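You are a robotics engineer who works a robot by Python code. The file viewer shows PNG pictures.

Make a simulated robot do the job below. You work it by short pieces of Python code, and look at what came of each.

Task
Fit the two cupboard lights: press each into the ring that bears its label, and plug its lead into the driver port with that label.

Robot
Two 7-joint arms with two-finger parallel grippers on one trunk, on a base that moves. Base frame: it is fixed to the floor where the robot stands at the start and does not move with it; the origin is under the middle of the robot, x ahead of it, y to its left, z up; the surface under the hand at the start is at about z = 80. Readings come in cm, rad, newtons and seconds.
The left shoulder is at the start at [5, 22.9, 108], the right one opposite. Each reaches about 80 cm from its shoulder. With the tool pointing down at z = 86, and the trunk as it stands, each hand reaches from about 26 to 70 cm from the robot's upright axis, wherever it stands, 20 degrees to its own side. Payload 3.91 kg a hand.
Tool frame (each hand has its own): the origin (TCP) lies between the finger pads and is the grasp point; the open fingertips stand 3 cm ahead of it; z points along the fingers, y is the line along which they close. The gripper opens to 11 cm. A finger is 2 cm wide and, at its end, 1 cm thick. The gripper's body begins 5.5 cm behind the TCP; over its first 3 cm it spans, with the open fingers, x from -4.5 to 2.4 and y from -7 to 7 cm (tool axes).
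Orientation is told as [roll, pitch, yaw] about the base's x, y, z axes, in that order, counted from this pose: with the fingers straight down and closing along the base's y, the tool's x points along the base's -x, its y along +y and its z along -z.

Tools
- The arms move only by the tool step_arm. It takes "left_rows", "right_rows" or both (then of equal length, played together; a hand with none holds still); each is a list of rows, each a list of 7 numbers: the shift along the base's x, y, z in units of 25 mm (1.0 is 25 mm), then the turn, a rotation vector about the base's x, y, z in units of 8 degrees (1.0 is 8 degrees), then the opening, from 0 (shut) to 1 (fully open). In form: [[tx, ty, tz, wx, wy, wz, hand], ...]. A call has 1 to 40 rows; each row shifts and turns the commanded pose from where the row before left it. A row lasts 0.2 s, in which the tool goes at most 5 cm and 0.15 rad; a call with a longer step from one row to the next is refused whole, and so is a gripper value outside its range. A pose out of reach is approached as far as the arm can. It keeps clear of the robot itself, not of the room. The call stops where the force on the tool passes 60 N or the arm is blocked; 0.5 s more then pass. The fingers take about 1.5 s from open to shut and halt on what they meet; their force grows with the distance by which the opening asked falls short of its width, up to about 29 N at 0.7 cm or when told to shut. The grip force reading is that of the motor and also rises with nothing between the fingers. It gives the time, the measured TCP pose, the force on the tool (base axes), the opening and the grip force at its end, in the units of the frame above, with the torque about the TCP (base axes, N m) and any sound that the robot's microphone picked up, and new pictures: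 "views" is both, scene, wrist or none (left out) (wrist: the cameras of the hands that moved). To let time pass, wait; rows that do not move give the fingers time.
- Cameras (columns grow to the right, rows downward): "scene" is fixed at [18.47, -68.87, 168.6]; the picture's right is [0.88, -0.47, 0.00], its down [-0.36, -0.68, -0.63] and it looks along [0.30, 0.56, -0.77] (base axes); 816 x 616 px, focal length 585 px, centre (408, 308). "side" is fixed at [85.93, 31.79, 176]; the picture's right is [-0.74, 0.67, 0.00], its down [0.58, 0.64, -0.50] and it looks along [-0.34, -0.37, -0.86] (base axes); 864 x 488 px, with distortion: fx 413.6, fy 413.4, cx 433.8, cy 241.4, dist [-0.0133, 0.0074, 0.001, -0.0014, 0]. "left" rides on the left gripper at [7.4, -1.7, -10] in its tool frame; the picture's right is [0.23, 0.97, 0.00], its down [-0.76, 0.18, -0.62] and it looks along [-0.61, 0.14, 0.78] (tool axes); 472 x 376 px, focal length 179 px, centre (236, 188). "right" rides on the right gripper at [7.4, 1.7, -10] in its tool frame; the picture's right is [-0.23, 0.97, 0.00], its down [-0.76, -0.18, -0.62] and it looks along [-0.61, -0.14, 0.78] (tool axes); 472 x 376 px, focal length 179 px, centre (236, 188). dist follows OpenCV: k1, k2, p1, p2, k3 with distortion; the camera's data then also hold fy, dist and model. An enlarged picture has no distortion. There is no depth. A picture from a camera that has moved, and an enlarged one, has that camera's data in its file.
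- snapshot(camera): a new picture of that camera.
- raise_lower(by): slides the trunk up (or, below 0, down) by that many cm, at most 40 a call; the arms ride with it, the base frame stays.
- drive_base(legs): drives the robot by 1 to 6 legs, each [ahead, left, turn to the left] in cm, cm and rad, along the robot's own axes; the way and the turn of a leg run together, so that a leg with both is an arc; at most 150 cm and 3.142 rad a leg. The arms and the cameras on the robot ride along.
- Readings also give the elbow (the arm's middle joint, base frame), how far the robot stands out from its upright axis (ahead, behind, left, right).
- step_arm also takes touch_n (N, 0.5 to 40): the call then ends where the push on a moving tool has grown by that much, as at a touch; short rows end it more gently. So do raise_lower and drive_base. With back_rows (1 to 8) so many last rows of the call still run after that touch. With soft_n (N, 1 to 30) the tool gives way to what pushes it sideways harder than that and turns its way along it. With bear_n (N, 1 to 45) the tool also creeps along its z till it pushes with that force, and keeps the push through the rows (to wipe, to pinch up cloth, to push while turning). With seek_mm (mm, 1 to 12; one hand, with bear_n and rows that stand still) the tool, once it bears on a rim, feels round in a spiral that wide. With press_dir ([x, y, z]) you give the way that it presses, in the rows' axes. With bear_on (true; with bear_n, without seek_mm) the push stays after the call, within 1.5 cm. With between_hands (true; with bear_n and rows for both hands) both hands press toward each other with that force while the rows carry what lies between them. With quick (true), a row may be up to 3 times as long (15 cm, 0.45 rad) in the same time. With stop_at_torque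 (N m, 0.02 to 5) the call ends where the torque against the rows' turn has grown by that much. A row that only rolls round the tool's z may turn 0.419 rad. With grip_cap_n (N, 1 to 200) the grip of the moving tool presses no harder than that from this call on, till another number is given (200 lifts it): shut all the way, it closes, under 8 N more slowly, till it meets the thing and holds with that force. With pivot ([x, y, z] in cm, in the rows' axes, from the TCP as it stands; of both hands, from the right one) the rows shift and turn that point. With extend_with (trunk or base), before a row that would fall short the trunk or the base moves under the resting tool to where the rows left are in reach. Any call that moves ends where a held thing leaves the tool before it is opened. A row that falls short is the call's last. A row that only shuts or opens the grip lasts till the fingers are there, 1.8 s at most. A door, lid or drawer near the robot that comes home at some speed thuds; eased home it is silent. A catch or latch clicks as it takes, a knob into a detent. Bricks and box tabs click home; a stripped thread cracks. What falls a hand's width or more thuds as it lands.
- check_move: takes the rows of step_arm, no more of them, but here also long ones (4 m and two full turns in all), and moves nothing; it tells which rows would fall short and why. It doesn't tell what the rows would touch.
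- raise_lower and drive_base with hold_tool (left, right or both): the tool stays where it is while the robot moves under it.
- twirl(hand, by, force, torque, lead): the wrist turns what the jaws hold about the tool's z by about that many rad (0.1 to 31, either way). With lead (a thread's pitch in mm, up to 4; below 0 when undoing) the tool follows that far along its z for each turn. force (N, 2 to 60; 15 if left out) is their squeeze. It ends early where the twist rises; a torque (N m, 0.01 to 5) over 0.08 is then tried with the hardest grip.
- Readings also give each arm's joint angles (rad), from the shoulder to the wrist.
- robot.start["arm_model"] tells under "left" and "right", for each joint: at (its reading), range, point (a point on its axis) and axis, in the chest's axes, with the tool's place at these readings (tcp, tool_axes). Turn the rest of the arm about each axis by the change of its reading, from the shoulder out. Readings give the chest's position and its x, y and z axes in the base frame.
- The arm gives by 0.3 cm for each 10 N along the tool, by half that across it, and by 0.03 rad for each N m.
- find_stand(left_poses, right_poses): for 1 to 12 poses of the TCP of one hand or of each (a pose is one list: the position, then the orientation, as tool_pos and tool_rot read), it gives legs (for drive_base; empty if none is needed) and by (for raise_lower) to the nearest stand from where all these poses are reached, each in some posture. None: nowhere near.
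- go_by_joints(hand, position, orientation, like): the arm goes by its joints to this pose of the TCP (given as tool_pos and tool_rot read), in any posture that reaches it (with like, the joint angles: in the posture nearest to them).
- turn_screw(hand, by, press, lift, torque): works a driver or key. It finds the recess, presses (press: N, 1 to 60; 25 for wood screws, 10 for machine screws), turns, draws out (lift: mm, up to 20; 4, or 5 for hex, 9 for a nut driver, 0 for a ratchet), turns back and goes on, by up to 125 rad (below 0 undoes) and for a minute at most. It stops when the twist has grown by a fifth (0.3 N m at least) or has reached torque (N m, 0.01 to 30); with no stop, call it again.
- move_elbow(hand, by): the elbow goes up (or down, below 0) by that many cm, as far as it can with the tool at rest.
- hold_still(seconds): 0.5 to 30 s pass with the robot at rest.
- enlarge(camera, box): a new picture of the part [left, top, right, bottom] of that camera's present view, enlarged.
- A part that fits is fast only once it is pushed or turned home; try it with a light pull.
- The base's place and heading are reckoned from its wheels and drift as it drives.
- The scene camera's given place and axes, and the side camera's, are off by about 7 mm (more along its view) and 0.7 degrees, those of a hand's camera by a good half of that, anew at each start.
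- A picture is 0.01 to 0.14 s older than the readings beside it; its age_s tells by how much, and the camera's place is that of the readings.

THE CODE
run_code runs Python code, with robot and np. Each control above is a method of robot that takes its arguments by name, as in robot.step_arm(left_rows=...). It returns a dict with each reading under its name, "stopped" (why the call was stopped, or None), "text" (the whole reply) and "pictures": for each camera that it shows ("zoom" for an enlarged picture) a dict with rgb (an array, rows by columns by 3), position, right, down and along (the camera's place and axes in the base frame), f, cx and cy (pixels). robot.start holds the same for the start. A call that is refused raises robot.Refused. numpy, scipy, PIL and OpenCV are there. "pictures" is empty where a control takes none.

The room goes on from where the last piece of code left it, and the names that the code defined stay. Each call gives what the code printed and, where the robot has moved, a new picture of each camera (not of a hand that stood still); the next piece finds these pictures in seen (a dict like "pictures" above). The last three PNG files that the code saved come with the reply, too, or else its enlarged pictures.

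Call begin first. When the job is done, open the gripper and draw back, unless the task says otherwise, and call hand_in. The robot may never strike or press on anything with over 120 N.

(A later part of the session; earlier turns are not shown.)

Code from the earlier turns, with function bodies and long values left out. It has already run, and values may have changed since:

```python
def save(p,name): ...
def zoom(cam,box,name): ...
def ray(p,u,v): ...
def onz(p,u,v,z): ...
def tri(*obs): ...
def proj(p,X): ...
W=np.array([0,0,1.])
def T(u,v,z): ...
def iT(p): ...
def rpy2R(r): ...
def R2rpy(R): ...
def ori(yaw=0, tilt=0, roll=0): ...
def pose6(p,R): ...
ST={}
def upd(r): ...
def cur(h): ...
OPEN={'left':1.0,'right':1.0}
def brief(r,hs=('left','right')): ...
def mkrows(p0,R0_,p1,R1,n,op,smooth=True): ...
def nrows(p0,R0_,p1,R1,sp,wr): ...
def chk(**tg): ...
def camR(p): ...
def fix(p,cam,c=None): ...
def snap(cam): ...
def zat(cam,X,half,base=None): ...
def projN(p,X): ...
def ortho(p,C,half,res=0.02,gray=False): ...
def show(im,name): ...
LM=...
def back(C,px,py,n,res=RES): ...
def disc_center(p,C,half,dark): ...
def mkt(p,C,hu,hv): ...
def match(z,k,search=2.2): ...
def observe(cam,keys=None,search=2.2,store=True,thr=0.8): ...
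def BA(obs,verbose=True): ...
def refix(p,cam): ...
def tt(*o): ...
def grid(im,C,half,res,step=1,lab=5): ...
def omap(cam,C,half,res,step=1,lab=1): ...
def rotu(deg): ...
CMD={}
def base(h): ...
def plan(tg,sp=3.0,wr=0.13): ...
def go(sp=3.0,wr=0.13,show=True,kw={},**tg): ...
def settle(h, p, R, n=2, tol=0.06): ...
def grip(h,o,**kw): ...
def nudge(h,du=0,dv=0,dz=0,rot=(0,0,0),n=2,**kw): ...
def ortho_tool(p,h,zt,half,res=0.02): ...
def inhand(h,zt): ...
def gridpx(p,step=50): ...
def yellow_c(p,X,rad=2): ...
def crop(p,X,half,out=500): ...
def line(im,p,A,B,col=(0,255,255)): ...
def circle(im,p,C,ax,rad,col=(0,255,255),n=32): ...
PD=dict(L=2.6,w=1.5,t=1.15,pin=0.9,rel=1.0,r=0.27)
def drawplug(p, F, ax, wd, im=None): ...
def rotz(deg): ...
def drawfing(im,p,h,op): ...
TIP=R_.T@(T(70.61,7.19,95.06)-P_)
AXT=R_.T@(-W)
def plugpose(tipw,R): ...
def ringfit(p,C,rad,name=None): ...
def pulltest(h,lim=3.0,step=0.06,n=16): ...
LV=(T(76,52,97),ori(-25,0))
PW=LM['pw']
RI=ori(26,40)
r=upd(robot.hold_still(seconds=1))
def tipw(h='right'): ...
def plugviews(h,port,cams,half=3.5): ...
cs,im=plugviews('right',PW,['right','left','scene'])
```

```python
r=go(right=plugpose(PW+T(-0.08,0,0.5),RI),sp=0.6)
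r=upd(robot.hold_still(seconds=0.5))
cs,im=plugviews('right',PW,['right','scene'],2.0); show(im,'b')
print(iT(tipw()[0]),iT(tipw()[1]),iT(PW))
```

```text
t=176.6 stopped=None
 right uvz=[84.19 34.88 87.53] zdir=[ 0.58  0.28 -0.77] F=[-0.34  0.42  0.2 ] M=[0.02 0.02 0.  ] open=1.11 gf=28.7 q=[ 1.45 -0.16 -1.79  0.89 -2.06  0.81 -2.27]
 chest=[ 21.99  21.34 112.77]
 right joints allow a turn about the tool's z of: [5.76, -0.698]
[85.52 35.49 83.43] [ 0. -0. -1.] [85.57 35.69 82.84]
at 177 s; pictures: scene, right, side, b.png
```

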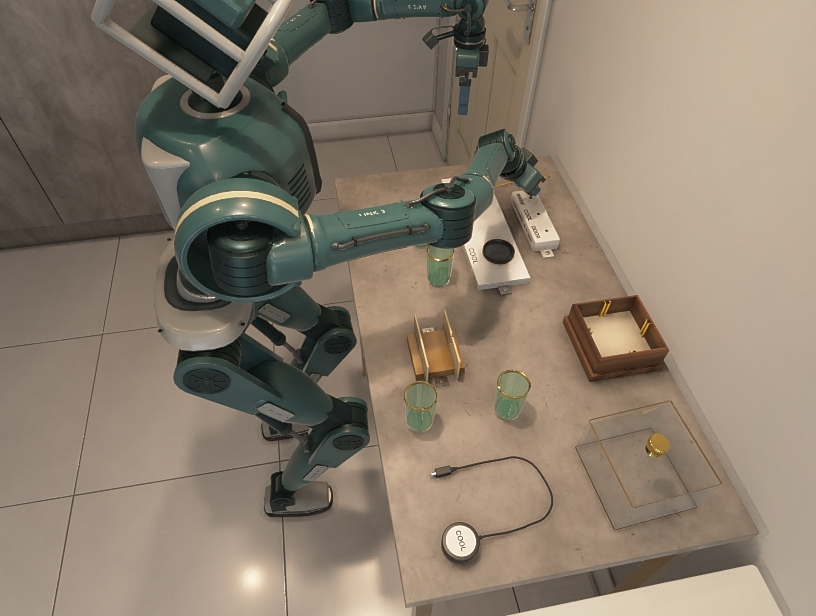

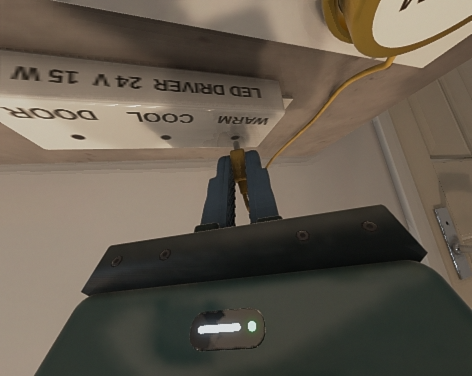

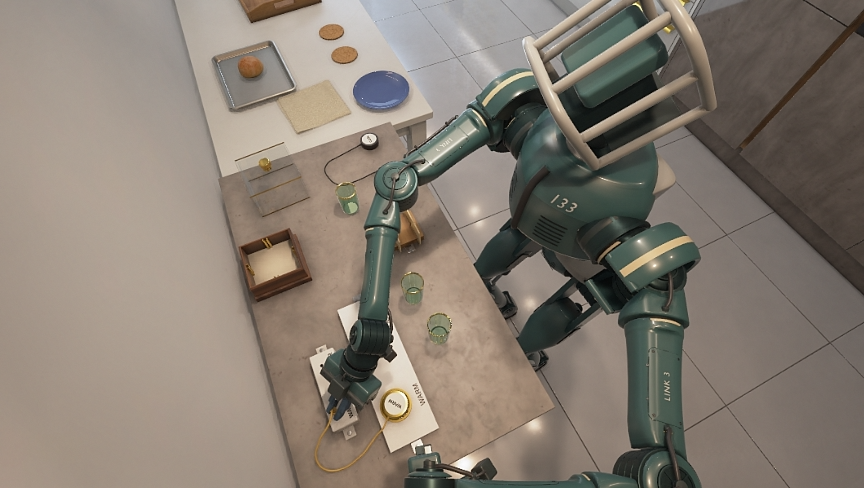

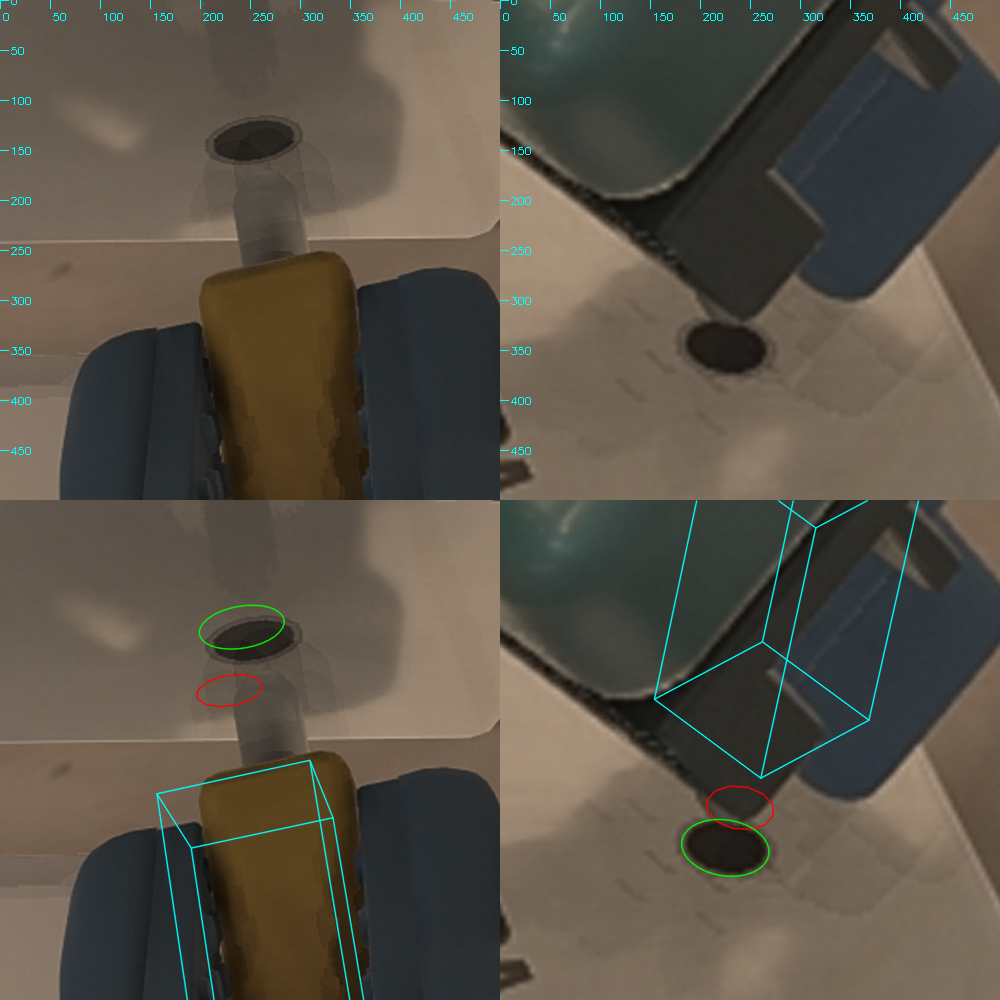

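```python
r=nudge('right',0.04,-0.02,-1.8,n=30,touch_n=4)
cs,im=plugviews('right',PW,['right','scene'],2.0); show(im[:500],'b')
print(iT(tipw()[0]),iT(tipw()[1]),iT(PW))
```

```text
t=179.5 stopped=stopped in row 9 (right hand): the force on the tool changed by as much as was asked; the commanded pose now lies on the row's line, as far along as the tool got
 right uvz=[84.19 34.97 87.06] zdir=[ 0.58  0.28 -0.77] F=[0.19 0.06 0.3 ] M=[0.01 0.04 0.01] open=1.11 gf=29.0 q=[ 1.45 -0.17 -1.79  0.88 -2.06  0.81 -2.28]
 chest=[ 21.99  21.34 112.77]
 right joints allow a turn about the tool's z of: [5.76, -0.698] | stopped in row 9 (right hand): the force on the tool changed by as much as was asked; the commanded pose now lies on the row's line, as far along as the tool got
[85.52 35.58 82.97] [-0. -0. -1.] [85.57 35.69 82.84]
at 180 s; pictures: scene, right, side, b.png
```

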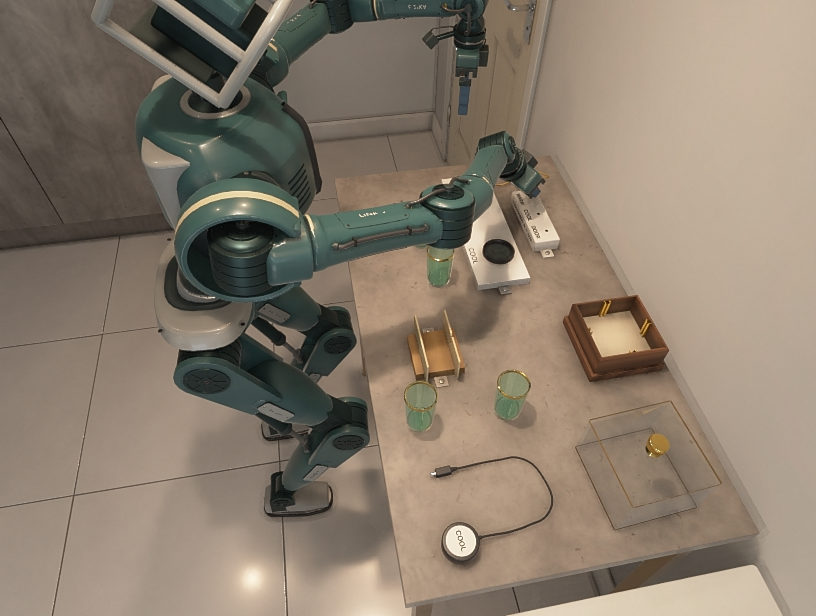

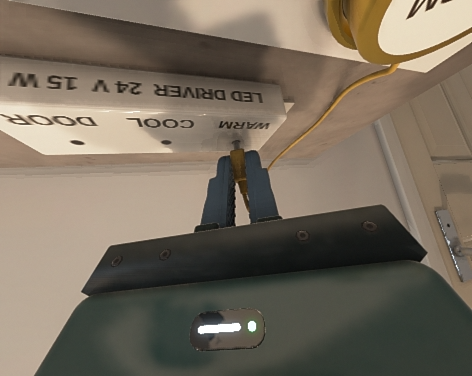

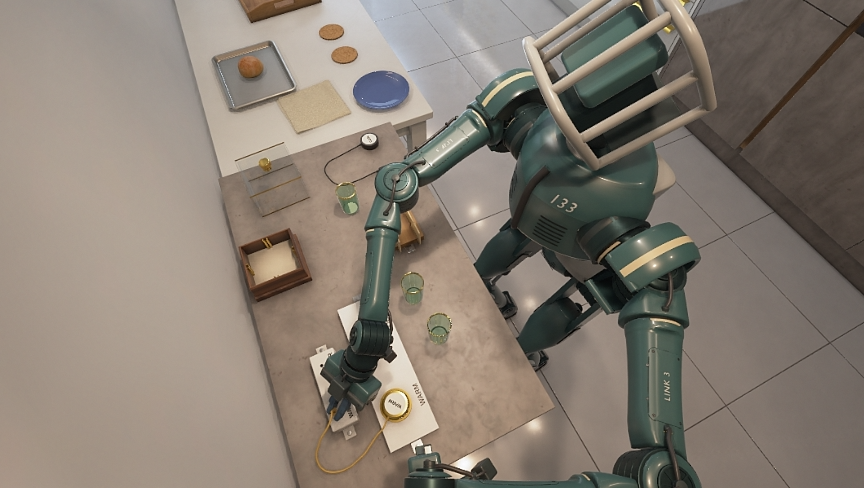

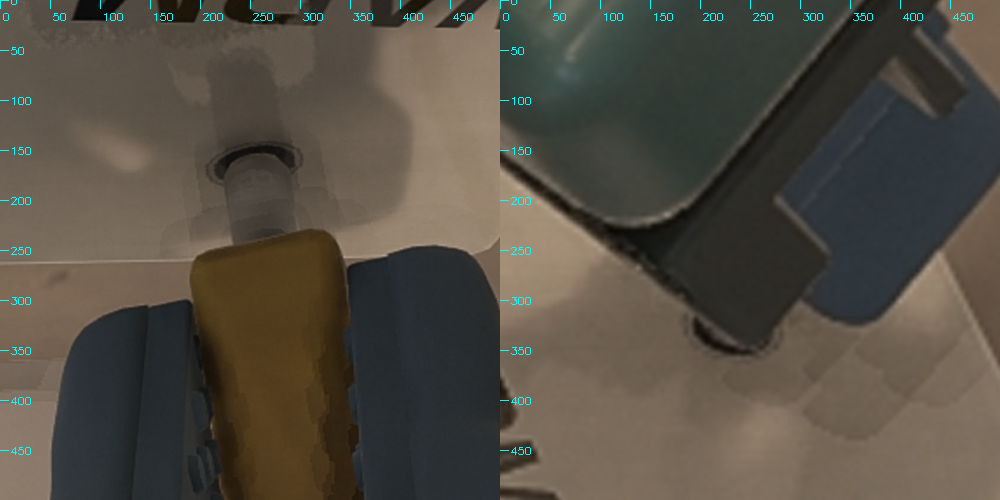

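```python
r=upd(robot.step_arm(right_rows=[[0]*7]*6,bear_n=12,seek_mm=2,press_dir=[0,0,-1])); brief(r,['right'])
cs,im=plugviews('right',PW,['right','scene'],2.0); show(im[:500],'b')
print(iT(tipw()[0]),iT(tipw()[1]),iT(PW))
```

```text
t=183.1 stopped=stopped in row 6 (right hand): it sank and bears again, or is held from two sides; the commanded pose is now the measured one
 right uvz=[84.04 35.04 86.22] zdir=[ 0.6   0.29 -0.75] F=[-1.91 -0.59  1.6 ] M=[-0.    0.04  0.01] open=1.11 gf=29.5 q=[ 1.43 -0.15 -1.82  0.9  -2.12  0.77 -2.22]
 chest=[ 21.94  21.34 112.75]
 right joints allow a turn about the tool's z of: [5.585, -0.873] | the right tool went since the first touch: [-0.09, -0.03, -0.62] | heard: snap | stopped in row 6 (right hand): it sank and bears again, or is held from two sides; the commanded pose is now the measured one
[85.48 35.71 82.17] [ 0.03  0.01 -1.  ] [85.57 35.69 82.84]
at 183 s; pictures: scene, right, side, b.png
```

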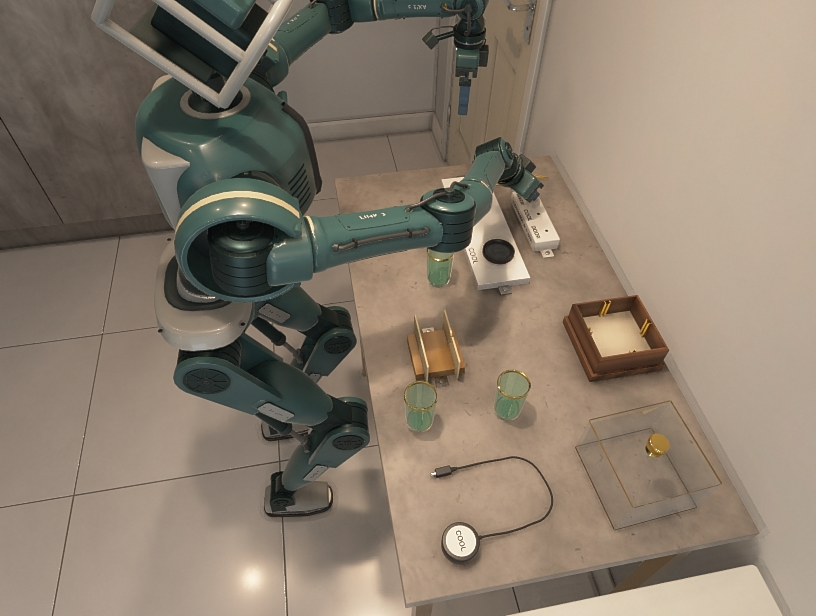

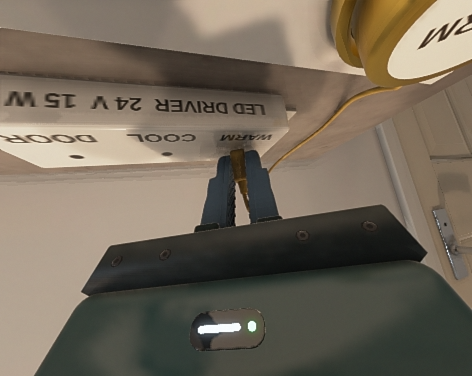

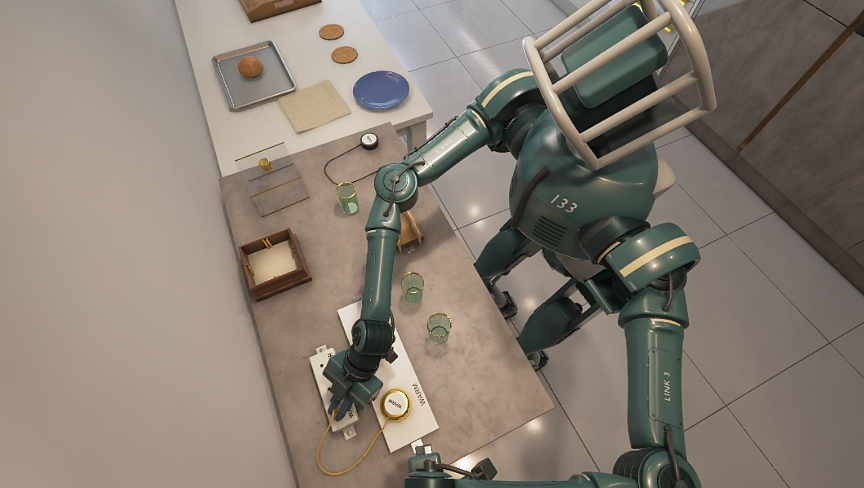

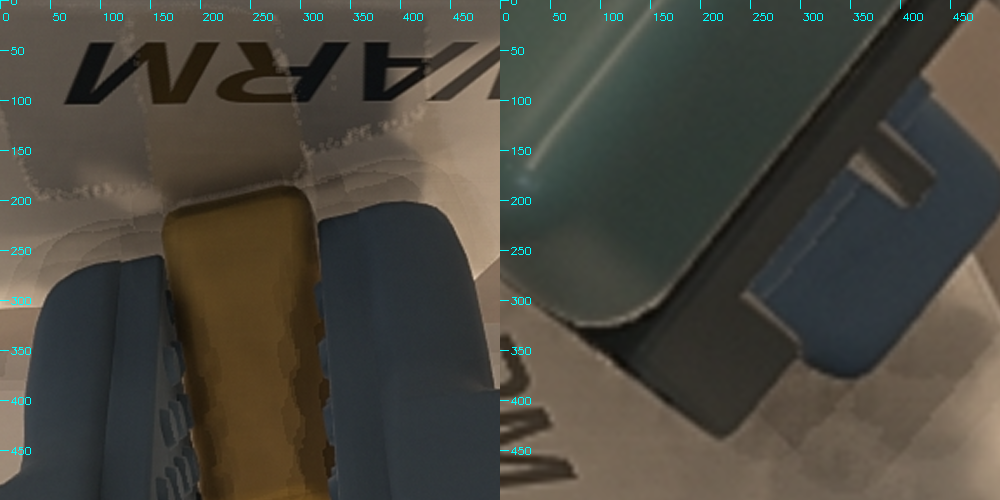

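```python
r=pulltest('right',lim=2.3,step=0.05,n=8)
cs,im=plugviews('right',PW,['right'],2.0); show(im[:500],'b')
```

```text
0 [84.04 35.04 86.22] [-2.59  0.25 -0.6 ] []
1 [84.04 35.03 86.22] [-2.04  0.52  0.  ] []
2 [84.05 35.03 86.23] [-2.79  1.23  0.  ] []
3 [84.06 35.04 86.23] [-3.35  1.69 -0.1 ] []
4 [84.05 35.04 86.23] [-1.18  0.78 -1.6 ] []
5 [84.09 34.86 86.28] [-1.39  0.09 -1.4 ] []
6 [84.06 34.96 86.42] [-2.12  0.08 -2.1 ] []
7 [84.06 34.97 86.46] [-4.11 -1.59 -2.8 ] []
at 189 s; pictures: scene, side, b.png
```

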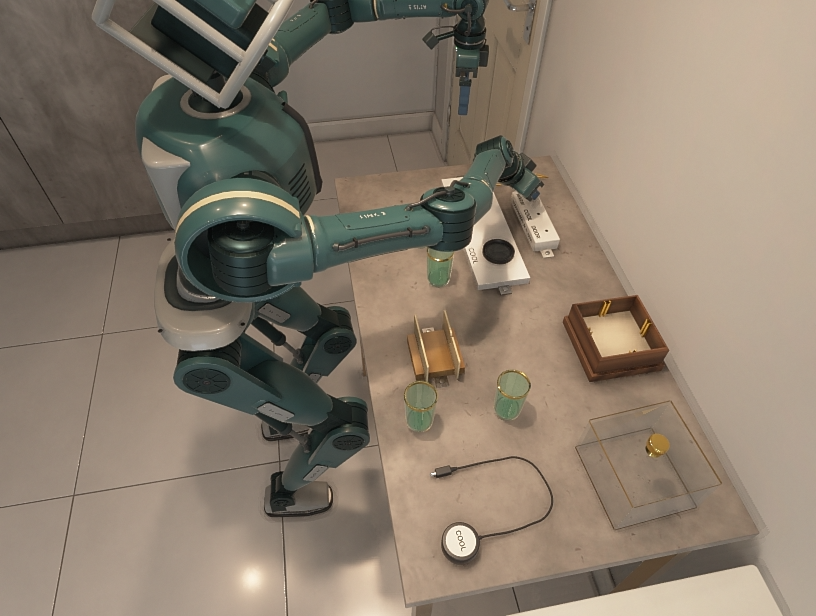

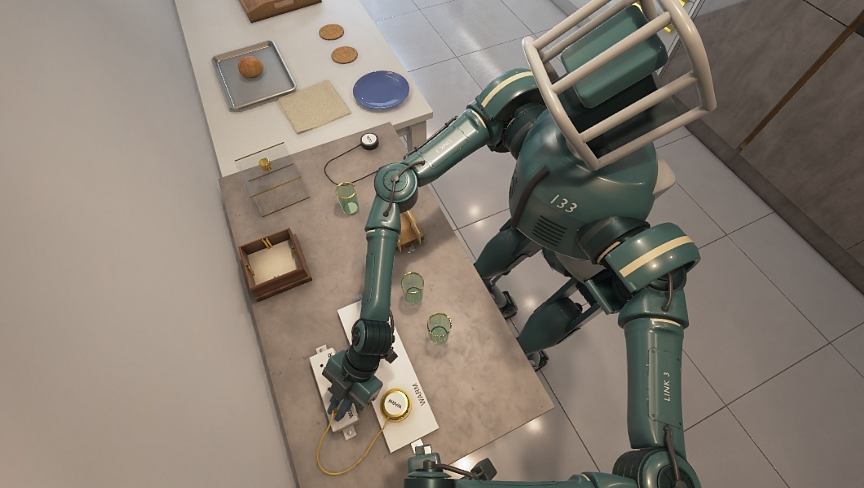

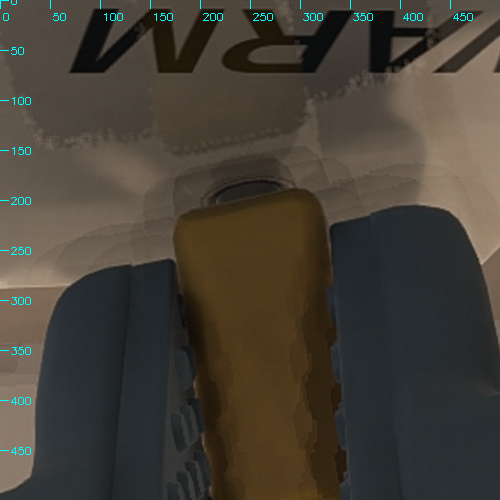

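```python
for i in range(14):
    r=upd(robot.step_arm(right_rows=[[0,0,-0.08/2.5,0,0,0,0]]+[[0]*7]*2))
    f=iT(r['right_force']); print(i,iT(cur('right')[0]),f,[l for l in r['text'].split('\n') if 'heard' in l])
    if f[2]>10: break
cs,im=plugviews('right',PW,['right'],2.0); show(im[:500],'b')
```

```text
0 [84.06 34.97 86.47] [-2.9  -2.47 -1.5 ] []
1 [84.06 34.97 86.47] [-4.35 -0.82 -0.7 ] []
2 [84.06 34.96 86.47] [-4.17 -1.08 -0.1 ] []
3 [84.05 34.96 86.47] [-4.51 -0.98 -0.2 ] []
4 [84.05 34.96 86.46] [-5.22 -1.72 -0.6 ] []
5 [84.04 34.97 86.46] [-4.06 -3.45  2.1 ] []
6 [84.03 34.95 86.46] [-4.66 -1.86  1.4 ] []
7 [84.03 34.95 86.46] [-3.53 -2.45  1.3 ] []
8 [84.03 34.96 86.46] [-4.87 -2.87  3.1 ] []
9 [84.03 34.96 86.45] [-4.83 -4.01  3.8 ] []
10 [84.02 34.96 86.45] [-5.57 -4.65  5.7 ] []
11 [84.03 34.96 86.45] [-6.62 -4.98  7.8 ] []
12 [84.03 34.96 86.4 ] [-7.43 -4.08  7.9 ] []
13 [84.03 34.96 86.38] [-7.98 -4.67  8.5 ] []
at 199 s; pictures: scene, side, b.png
```

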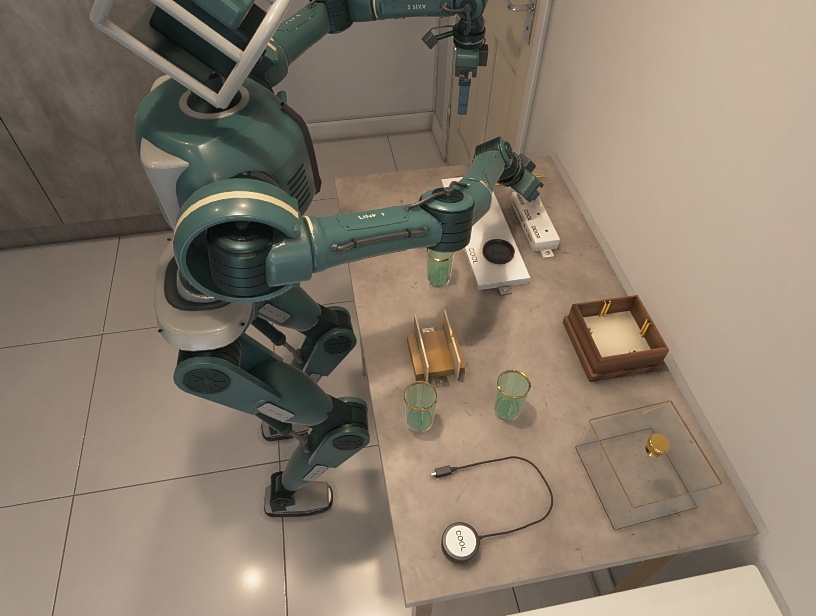

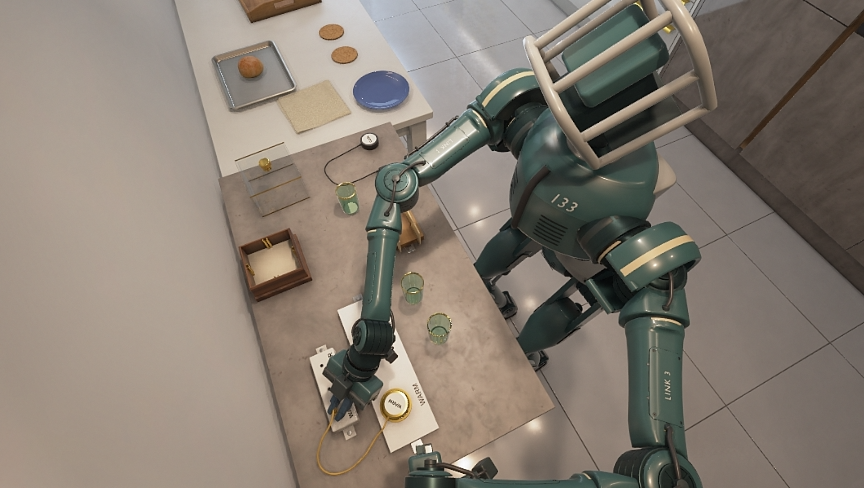

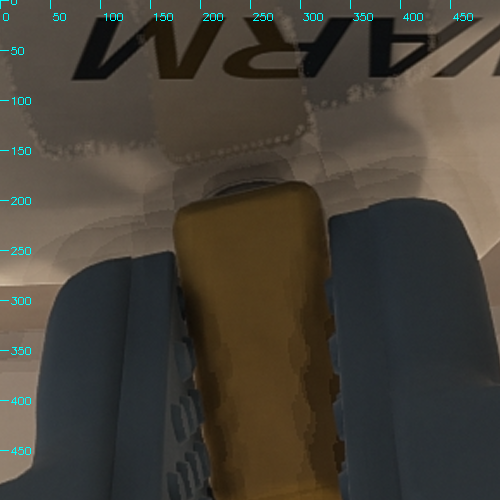

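```python
def press(h,Fz=12,n=20,k=0.02,hold=3):
    ok=0
    f=iT(ST[h+'_force'])
    for i in range(n):
        d=np.array([np.clip(k*f[0],-.1,.1),np.clip(k*f[1],-.1,.1),np.clip(-0.025*(Fz-f[2]),-0.1,0.1)])
        r=upd(robot.step_arm(**{h+'_rows':[[float(x) for x in T(*d)/2.5]+[0,0,0,OPEN[h]]]+[[0]*6+[OPEN[h]]]*3}))
        f=iT(r[h+'_force']); print(i,iT(cur(h)[0]),f,iT(r[h+'_moment']),[l for l in r['text'].split('\n') if 'heard' in l])
        ok=ok+1 if abs(f[2]-Fz)<1.5 and np.hypot(f[0],f[1])<2.0 else 0
        if ok>=hold or r['stopped']: break
    CMD.pop(h,None)
    return r
r=press('right',12,14)
cs,im=plugviews('right',PW,['right'],2.0); show(im[:500],'b')
```

```text
0 [84.04 34.93 86.29] [-4.74 -2.62  8.3 ] [-0.04  0.08 -0.01] []
1 [84.04 34.81 86.16] [-1.51 -1.2   7.5 ] [ 0.06 -0.05  0.  ] []
2 [84.03 34.81 86.11] [0.42 0.34 8.4 ] [ 0.06 -0.12  0.01] []
3 [84.01 34.81 86.11] [ 0.36  0.53 10.2 ] [ 0.07 -0.17  0.03] []
4 [84.02 34.82 86.11] [-2.55 -0.89 13.2 ] [ 0.03 -0.05  0.02] []
5 [83.97 34.83 86.09] [-1.45 -1.08 11.7 ] [ 0.03 -0.11 -0.01] []
6 [83.95 34.84 86.09] [ 0.8 -0.9 11.7] [-0.01 -0.1   0.01] []
7 [83.95 34.84 86.09] [ 1.06 -0.72 12.1 ] [ 0.01 -0.16 -0.02] []
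at 206 s; pictures: scene, side, b.png
```

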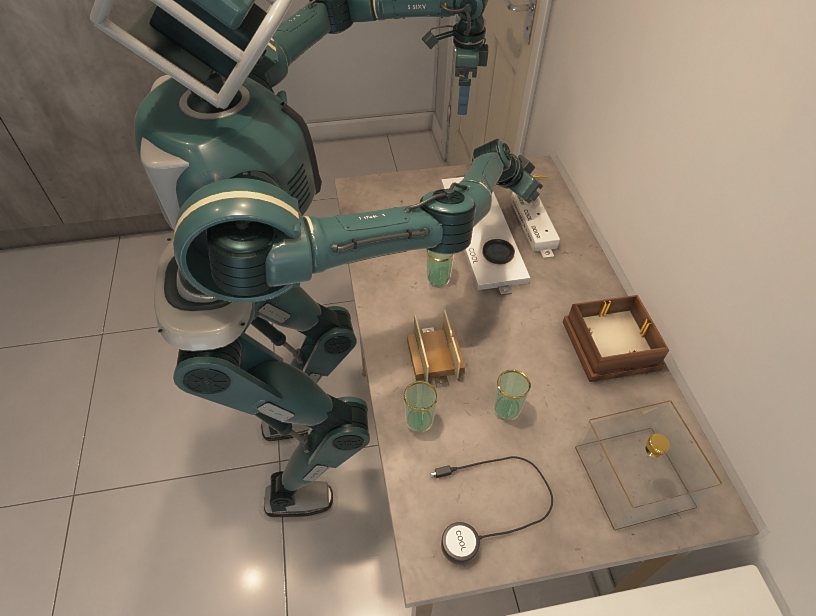

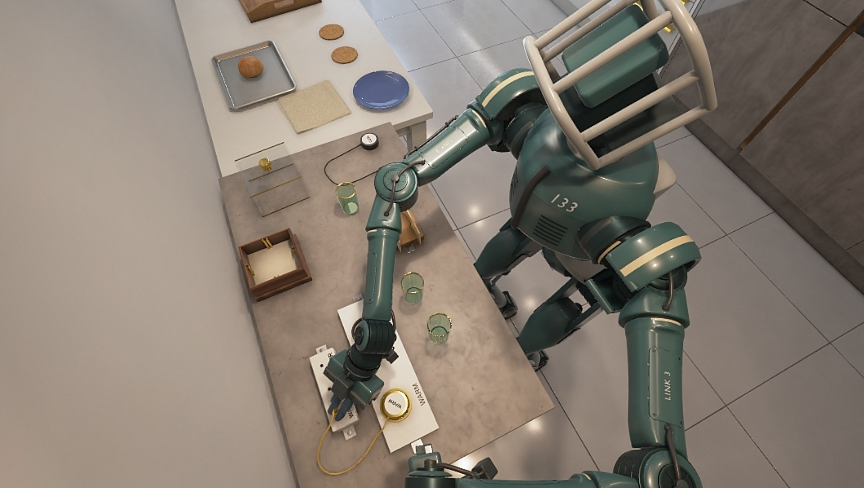

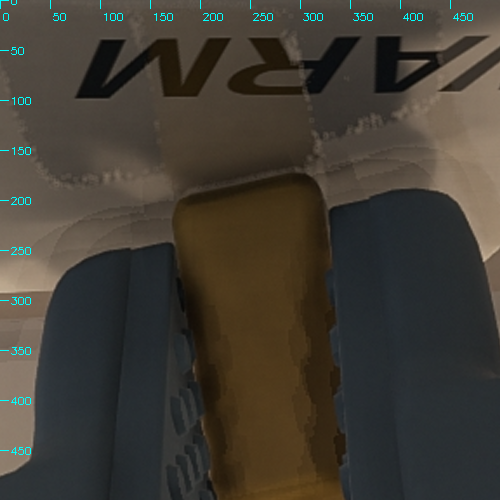

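```python
r=press('right',18,10,hold=2)
print('pull')
r=press('right',0,16,hold=2)
cs,im=plugviews('right',PW,['right'],2.0); a1=im[:500]
r=press('right',-3,8,hold=3)
cs,im=plugviews('right',PW,['right'],2.0); show(np.concatenate([a1,im[:500]],1),'b')
```

```text
0 [83.95 34.84 86.09] [-0.18 -0.79 12.1 ] [ 0.02 -0.12 -0.02] []
1 [83.96 34.83 86.09] [-0.09 -1.39 12.6 ] [ 0.02 -0.11 -0.03] []
2 [83.95 34.81 86.08] [ 0.83  1.72 14.3 ] [ 0.09 -0.12  0.  ] []
3 [83.95 34.81 86.08] [-0.01  1.04 17.3 ] [ 0.06 -0.09 -0.01] []
4 [83.96 34.82 86.08] [-2.32 -0.3  15.7 ] [ 0.06 -0.08  0.03] []
5 [83.94 34.81 86.08] [-0.18  0.26 17.4 ] [ 0.1  -0.14 -0.01] []
6 [83.94 34.81 86.08] [ 0.43  0.97 17.  ] [ 0.1  -0.13  0.  ] []
pull
0 [83.95 34.82 86.08] [-0.3   0.64 16.2 ] [ 0.06 -0.16 -0.02] []
1 [83.95 34.82 86.08] [-0.71 -0.74 17.1 ] [ 0.05 -0.11 -0.01] []
2 [83.95 34.82 86.08] [-0.15  0.48 16.3 ] [ 0.03 -0.16 -0.02] []
3 [83.96 34.83 86.09] [-0.2   0.98 12.1 ] [ 0.06 -0.16 -0.02] []
4 [83.97 34.83 86.09] [-0.63  0.33 10.2 ] [ 0.   -0.1   0.01] []
5 [83.97 34.84 86.09] [-0.46  0.48  8.1 ] [-0.01 -0.09 -0.01] []
6 [83.97 34.84 86.1 ] [-0.41  1.65  6.8 ] [ 0.01 -0.06  0.03] []
7 [83.98 34.85 86.1 ] [-0.26 -1.86  6.  ] [-0.03  0.   -0.04] []
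8 [83.98 34.85 86.1 ] [-0.09  0.29  4.5 ] [ 0.03 -0.05 -0.01] []
9 [83.98 34.85 86.1 ] [1.37 0.63 2.6 ] [ 0.01 -0.05  0.02] []
10 [83.99 34.86 86.1 ] [ 0.63 -0.33  3.1 ] [-0.01 -0.03 -0.03] []
11 [83.99 34.85 86.1 ] [1.54 0.79 2.4 ] [-0.01 -0.09 -0.02] []
12 [83.99 34.85 86.1 ] [2.83 0.67 2.  ] [ 0.02 -0.08 -0.03] []
13 [83.99 34.85 86.1 ] [1.37 0.63 3.  ] [ 0.06 -0.07 -0.06] []
14 [84.   34.85 86.11] [2.38 1.78 1.5 ] [ 0.09 -0.1  -0.01] []
15 [84.   34.85 86.11] [1.59 0.28 3.  ] [ 0.05 -0.06 -0.01] []
0 [84.01 34.85 86.11] [0.26 0.5  2.4 ] [ 0.02 -0.03  0.02] []
1 [84.01 34.86 86.11] [2.03 0.21 1.8 ] [ 0.04 -0.07 -0.05] []
2 [84.02 34.98 86.21] [0.29 0.4  0.3 ] [-0.03  0.03  0.02] []
3 [84.02 35.   86.21] [ 1.52 -2.88 -1.  ] [-0.08  0.03 -0.03] []
4 [84.03 35.   86.21] [-0.99 -0.52 -0.1 ] [-0.1   0.04 -0.03] []
5 [84.04 34.99 86.22] [-0.79  0.18 -0.5 ] [-0.01  0.11  0.01] []
6 [84.01 34.96 86.19] [-0.51  1.31 -2.6 ] [0.04 0.12 0.04] []
7 [84.03 34.91 86.41] [-0.31  0.32 -1.7 ] [-0.03  0.12  0.  ] []
at 235 s; pictures: scene, side, b.png
```

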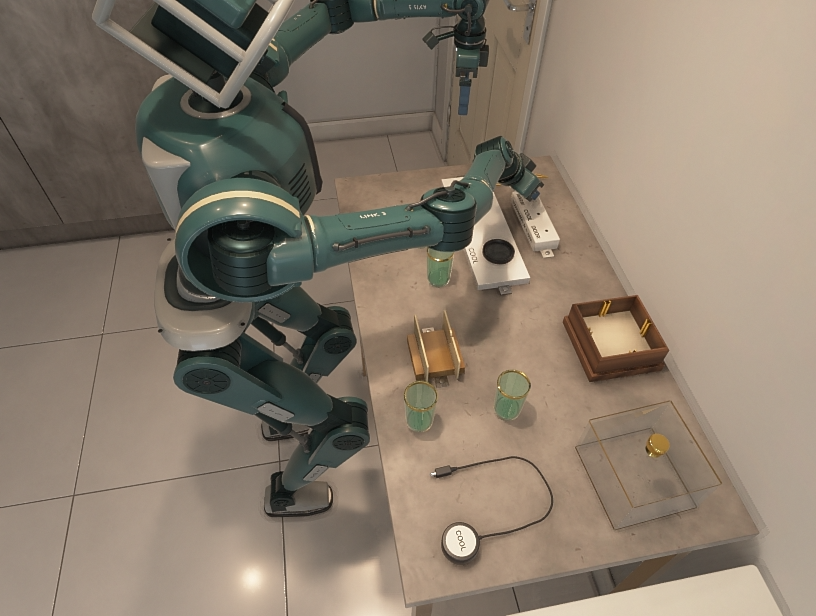

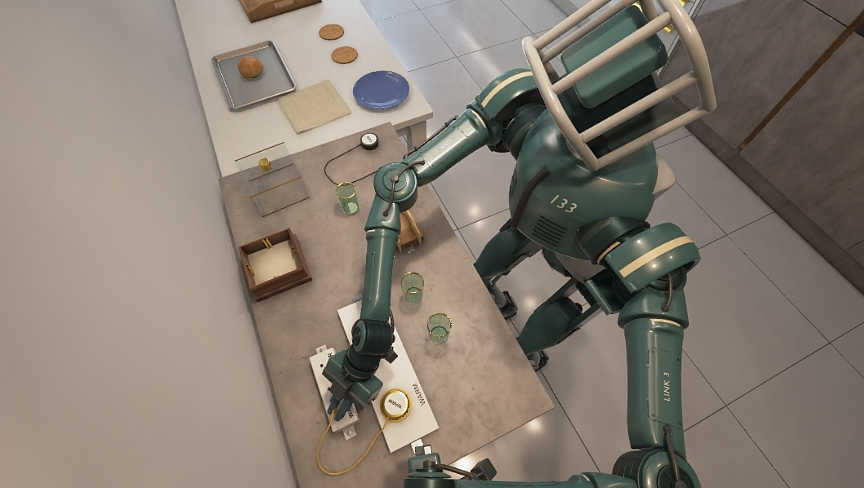

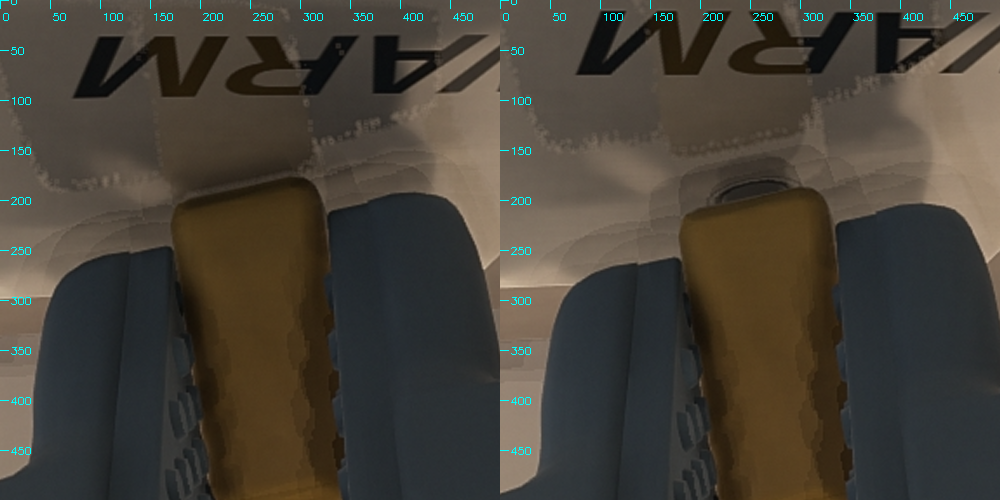

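```python
def stepz(h,dz,k=0.02):
    f=iT(ST[h+'_force']); d=np.array([np.clip(k*f[0],-.08,.08),np.clip(k*f[1],-.08,.08),dz])
    r=upd(robot.step_arm(**{h+'_rows':[[float(x) for x in T(*d)/2.5]+[0,0,0,OPEN[h]]]+[[0]*6+[OPEN[h]]]*3}))
    print(iT(cur(h)[0]),iT(r[h+'_force']),[l for l in r['text'].split('\n') if 'heard' in l]); return r
for i in range(8):
    r=stepz('right',0.1)
    if cur('right')[0][2]>86.8: break
cs,im=plugviews('right',PW,['right'],2.0); a1=im[:500]
print('in')
for i in range(26):
    r=stepz('right',-0.1)
    if r['right_force'][2]>14: break
cs,im=plugviews('right',PW,['right'],2.0); show(np.concatenate([a1,im[:500]],1),'b')
```

```text
[84.05 34.92 86.43] [-0.72 -2.42 -2.  ] []
[83.99 35.   87.12] [-0.17 -2.15  0.1 ] ['heard: pop']
in
[83.99 35.02 86.88] [ 1.13 -0.59  2.4 ] []
[84.01 35.01 86.85] [0.58 0.49 2.8 ] []
[84.06 34.9  86.81] [-0.67 -0.21  4.6 ] []
[84.05 34.89 86.76] [1.27 1.65 4.7 ] []
[83.93 34.98 86.74] [1.04 1.05 5.  ] []
[83.93 34.99 86.69] [-0.33 -0.63  5.6 ] []
[84.08 34.98 86.71] [-0.38 -0.12  8.4 ] []
[84.08 34.98 86.7 ] [-0.54 -1.63  8.1 ] []
[83.89 34.94 86.49] [-1.1  -1.18  9.9 ] []
[83.88 34.94 86.47] [-1.48 -1.3  10.3 ] []
[83.95 35.01 86.25] [0.13 0.25 6.7 ] ['heard: snap']
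[84.07 34.88 86.12] [0.22 1.32 8.4 ] []
[84.08 34.9  86.12] [-2.37 -1.47  9.2 ] []
[84.07 34.88 86.11] [-0.56  0.45 12.2 ] []
[84.06 34.89 86.11] [-1.67 -1.36 14.2 ] []
at 250 s; pictures: scene, side, b.png
```

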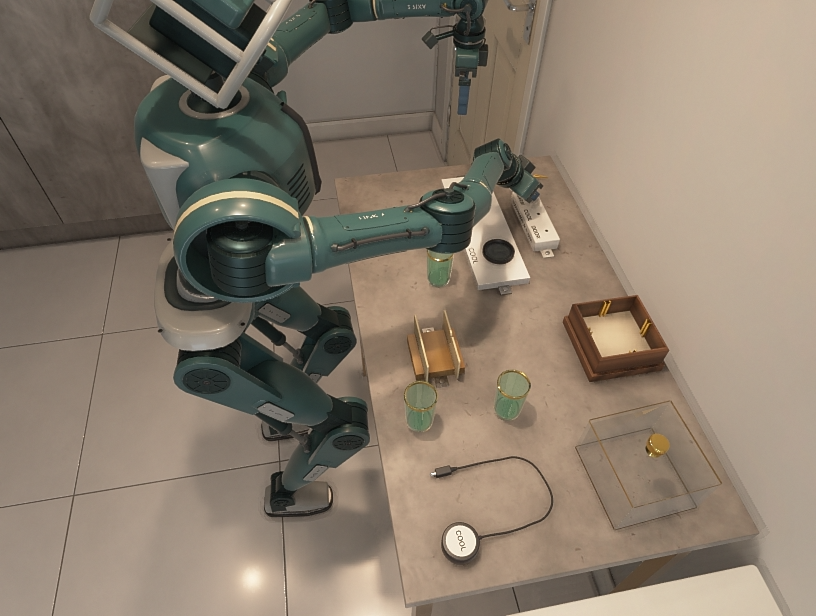

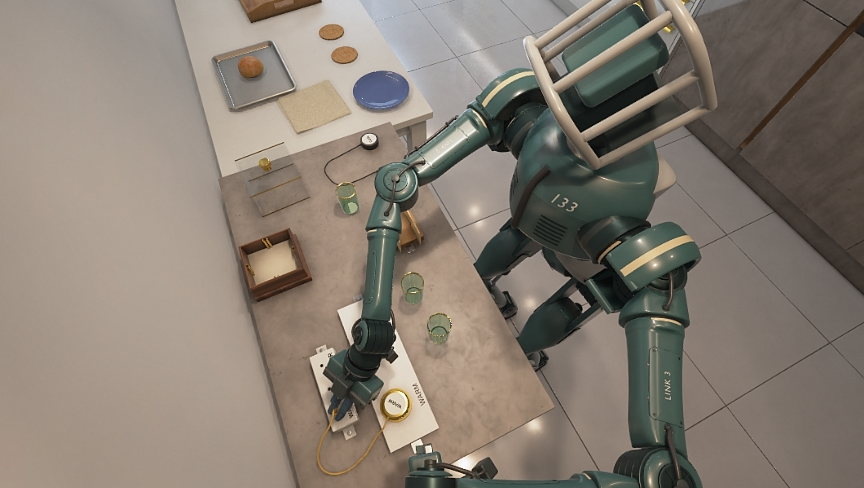

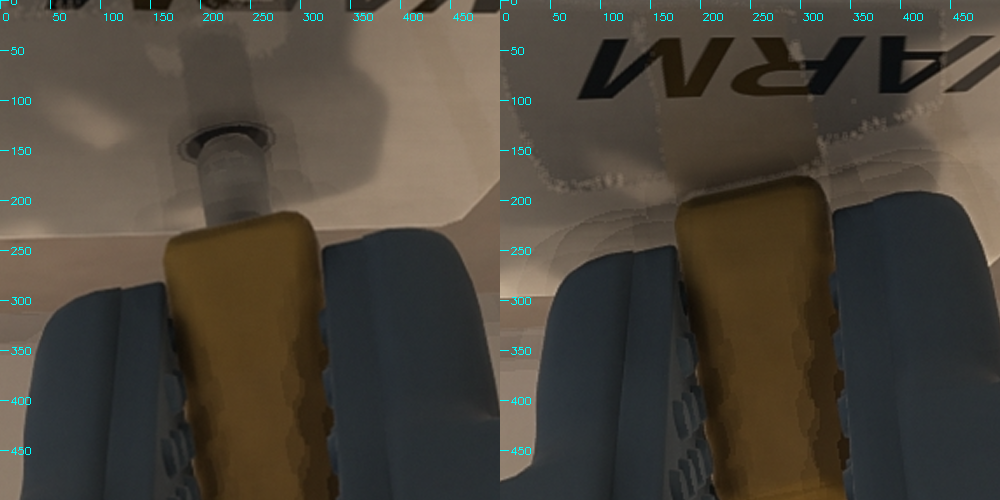

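```python
for i in range(14):
    r=stepz('right',0.08)
    if r['right_force'][2]<3.2: break
grip('right',0.25)
CMD.clear()
P_,R_=cur('right')
r=go(right=(P_-4*R_[:,2]+W*1.0,R_),sp=0.8)
r=go(right=(T(74,26,101),ori(20,30)),sp=1.5)
r=upd(robot.hold_still(seconds=1))
show(np.concatenate([crop(zat(k,PW+W*1.5,4),PW+W*1.5,4)['rgb'] for k in('right','scene','side')],1),'a')
show(zat('side',T(80,38,83),14)['rgb'],'b')
```

```text
[84.07 34.88 86.11] [ 0.21 -0.67 11.8 ] []
[84.07 34.88 86.11] [ 0.61  3.12 10.5 ] []
[84.07 34.88 86.11] [2.43 1.28 9.7 ] []
[84.08 34.88 86.11] [0.68 0.84 8.8 ] []
[84.08 34.88 86.11] [1.3  1.55 8.9 ] []
[84.08 34.88 86.12] [0.6  1.44 6.3 ] []
[84.08 34.9  86.12] [0.38 0.12 4.9 ] []
[84.1  34.91 86.13] [ 0.16 -1.52  2.6 ] []
t=259.2 stopped=None
 right uvz=[84.02 34.84 85.79] zdir=[ 0.6   0.29 -0.74] F=[0.07 0.13 3.6 ] M=[ 0.06 -0.   -0.02] open=2.77 gf=0.1 q=[ 1.43 -0.15 -1.83  0.9  -2.13  0.76 -2.21]
 chest=[ 21.97  21.32 112.88]
 right joints allow a turn about the tool's z of: [5.585, -0.873]
t=261.6 stopped=None
 right uvz=[81.78 33.7  89.58] zdir=[ 0.6   0.29 -0.74] F=[-0.43  0.39  1.1 ] M=[0.01 0.03 0.04] open=2.78 gf=0.2 q=[ 1.52 -0.05 -1.81  1.15 -2.16  0.86 -2.09]
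 chest=[ 22.11  21.32 112.82]
 right joints allow a turn about the tool's z of: [5.585, -1.047]
t=265.4 stopped=None
 right uvz=[ 74.07  26.17 101.16] zdir=[ 0.46  0.17 -0.87] F=[-1.25 -0.7   0.3 ] M=[-0.02  0.02 -0.01] open=2.78 gf=0.1 q=[ 1.78  0.21 -1.67  1.59 -1.83  1.25 -2.04]
 chest=[ 22.11  21.32 112.82]
 right joints allow a turn about the tool's z of: [5.585, -0.873]
at 266 s; pictures: scene, right, side, a.png, b.png
```

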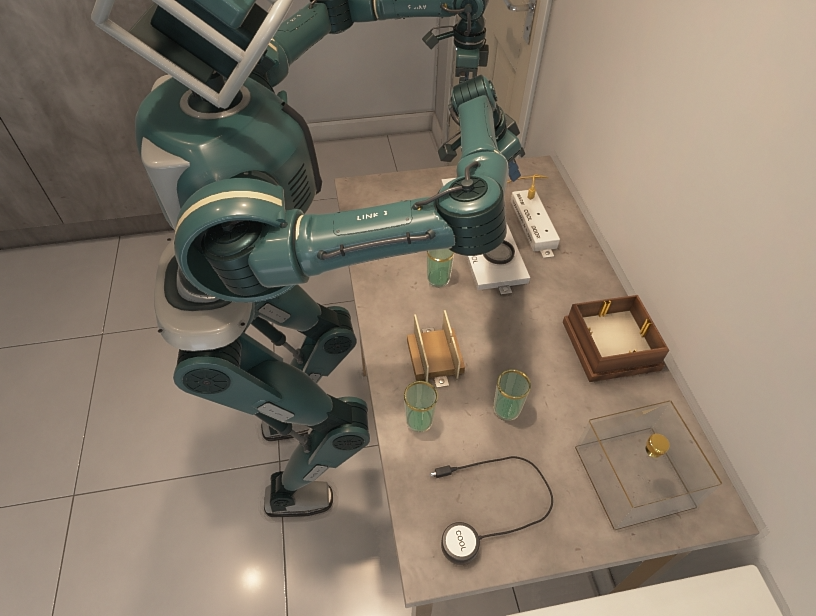

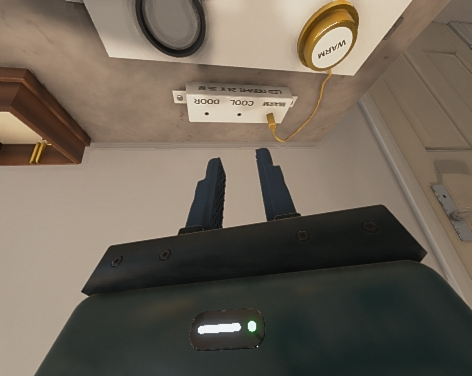

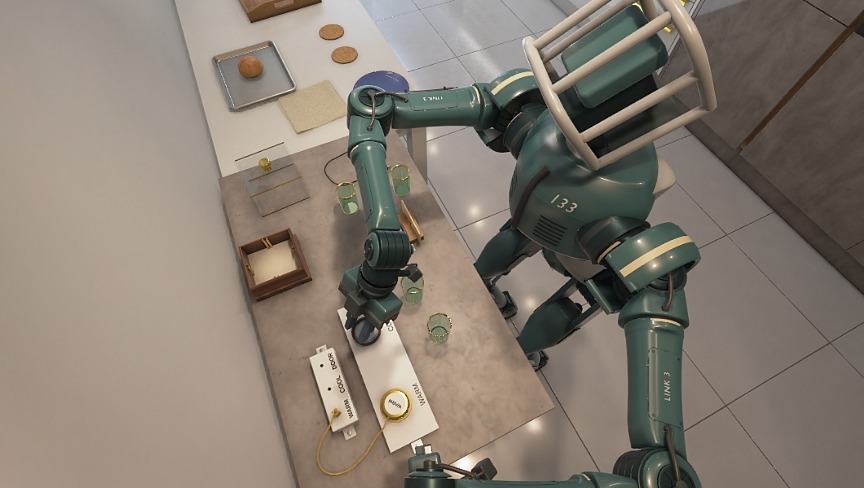

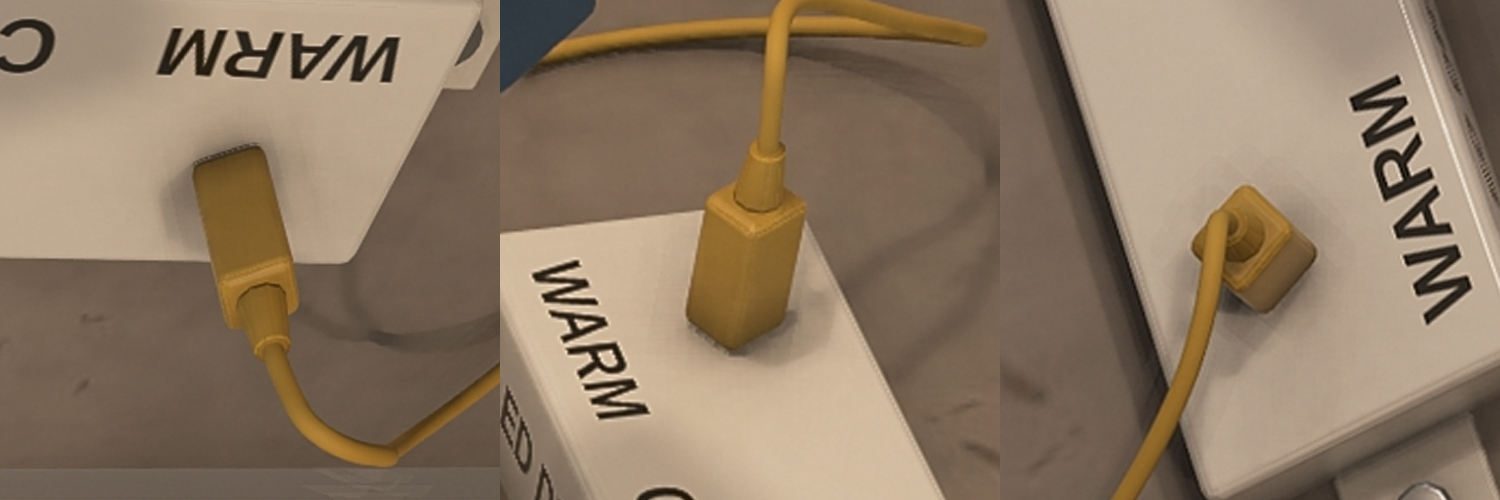

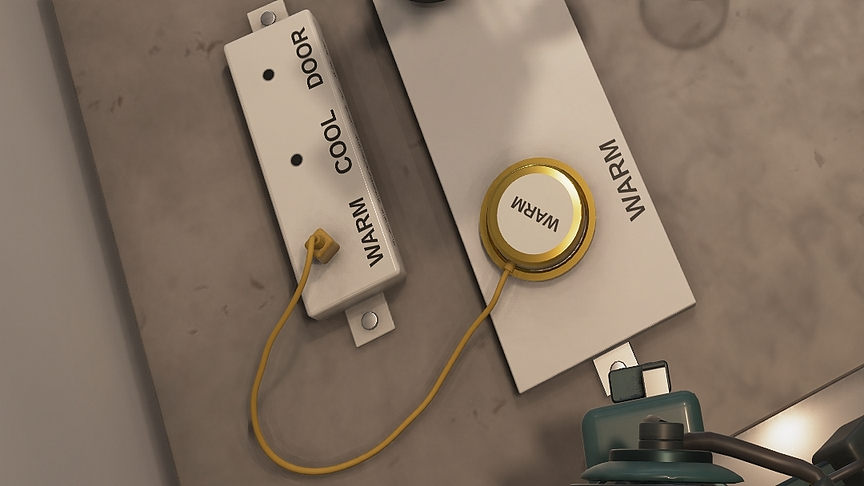

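```python
print('white table corner',iT(onz(snap('side'),432,114,78)),iT(onz(snap('side'),366,2,78)))
OPEN['right']=0.45; OPEN['left']=0.72
r=upd(robot.raise_lower(by=13)); CMD.clear()
r=go(left=(T(58,32,110),ori(0)),right=(T(50,-22,108),ori(-5,5)))
r=upd(robot.drive_base(legs=[[-2,-41,0]])); CMD.clear(); brief(r); print(r['robot x, y, heading'])
```

```text
white table corner [ 27.16 -40.66  78.  ] [  23.55 -111.93   78.  ]
t=274.8 stopped=None
 left uvz=[ 58.18  31.95 110.13] zdir=[-0.01  0.01 -1.  ] F=[-0.4   0.29  0.5 ] M=[-0.01  0.02  0.03] open=7.98 gf=0.1 q=[ 1.57  0.65 -1.45  2.11 -1.5   1.68 -1.67]
 right uvz=[ 49.94 -21.87 108.29] zdir=[ 0.09 -0.01 -1.  ] F=[ 0.88 -0.46  0.4 ] M=[-0.02 -0.02 -0.02] open=4.96 gf=0.0 q=[ 1.77  1.85 -1.67  2.27 -1.6   1.61 -2.65]
 chest=[ 22.03  21.28 125.37]
 left joints allow a turn about the tool's z of: [1.222, -4.712] | right joints allow a turn about the tool's z of: [5.585, -0.349]
t=282.9 stopped=stopped in leg 1: the robot was blocked (the scanner: something stands in the base's way); the commanded pose is now the measured one
 left uvz=[ 55.65  -6.34 110.04] zdir=[-0.    0.01 -1.  ] F=[-0.18  0.26 -0.6 ] M=[-0.07 -0.03  0.01] open=7.98 gf=0.1 q=[ 1.57  0.65 -1.45  2.11 -1.5   1.68 -1.67]
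 right uvz=[ 47.29 -60.19 108.3 ] zdir=[ 0.09 -0.01 -1.  ] F=[-0.07 -0.44  0.  ] M=[ 0.03 -0.    0.01] open=4.96 gf=0.0 q=[ 1.77  1.85 -1.67  2.27 -1.6   1.6  -2.65]
 chest=[ 19.6  -16.8  125.44]
 stops so far: 1 | stopped in leg 1: the robot was blocked (the scanner: something stands in the base's way); the commanded pose is now the measured one
[13.79, -21.72, -0.314]
at 283 s; pictures: scene, right, left, side
```

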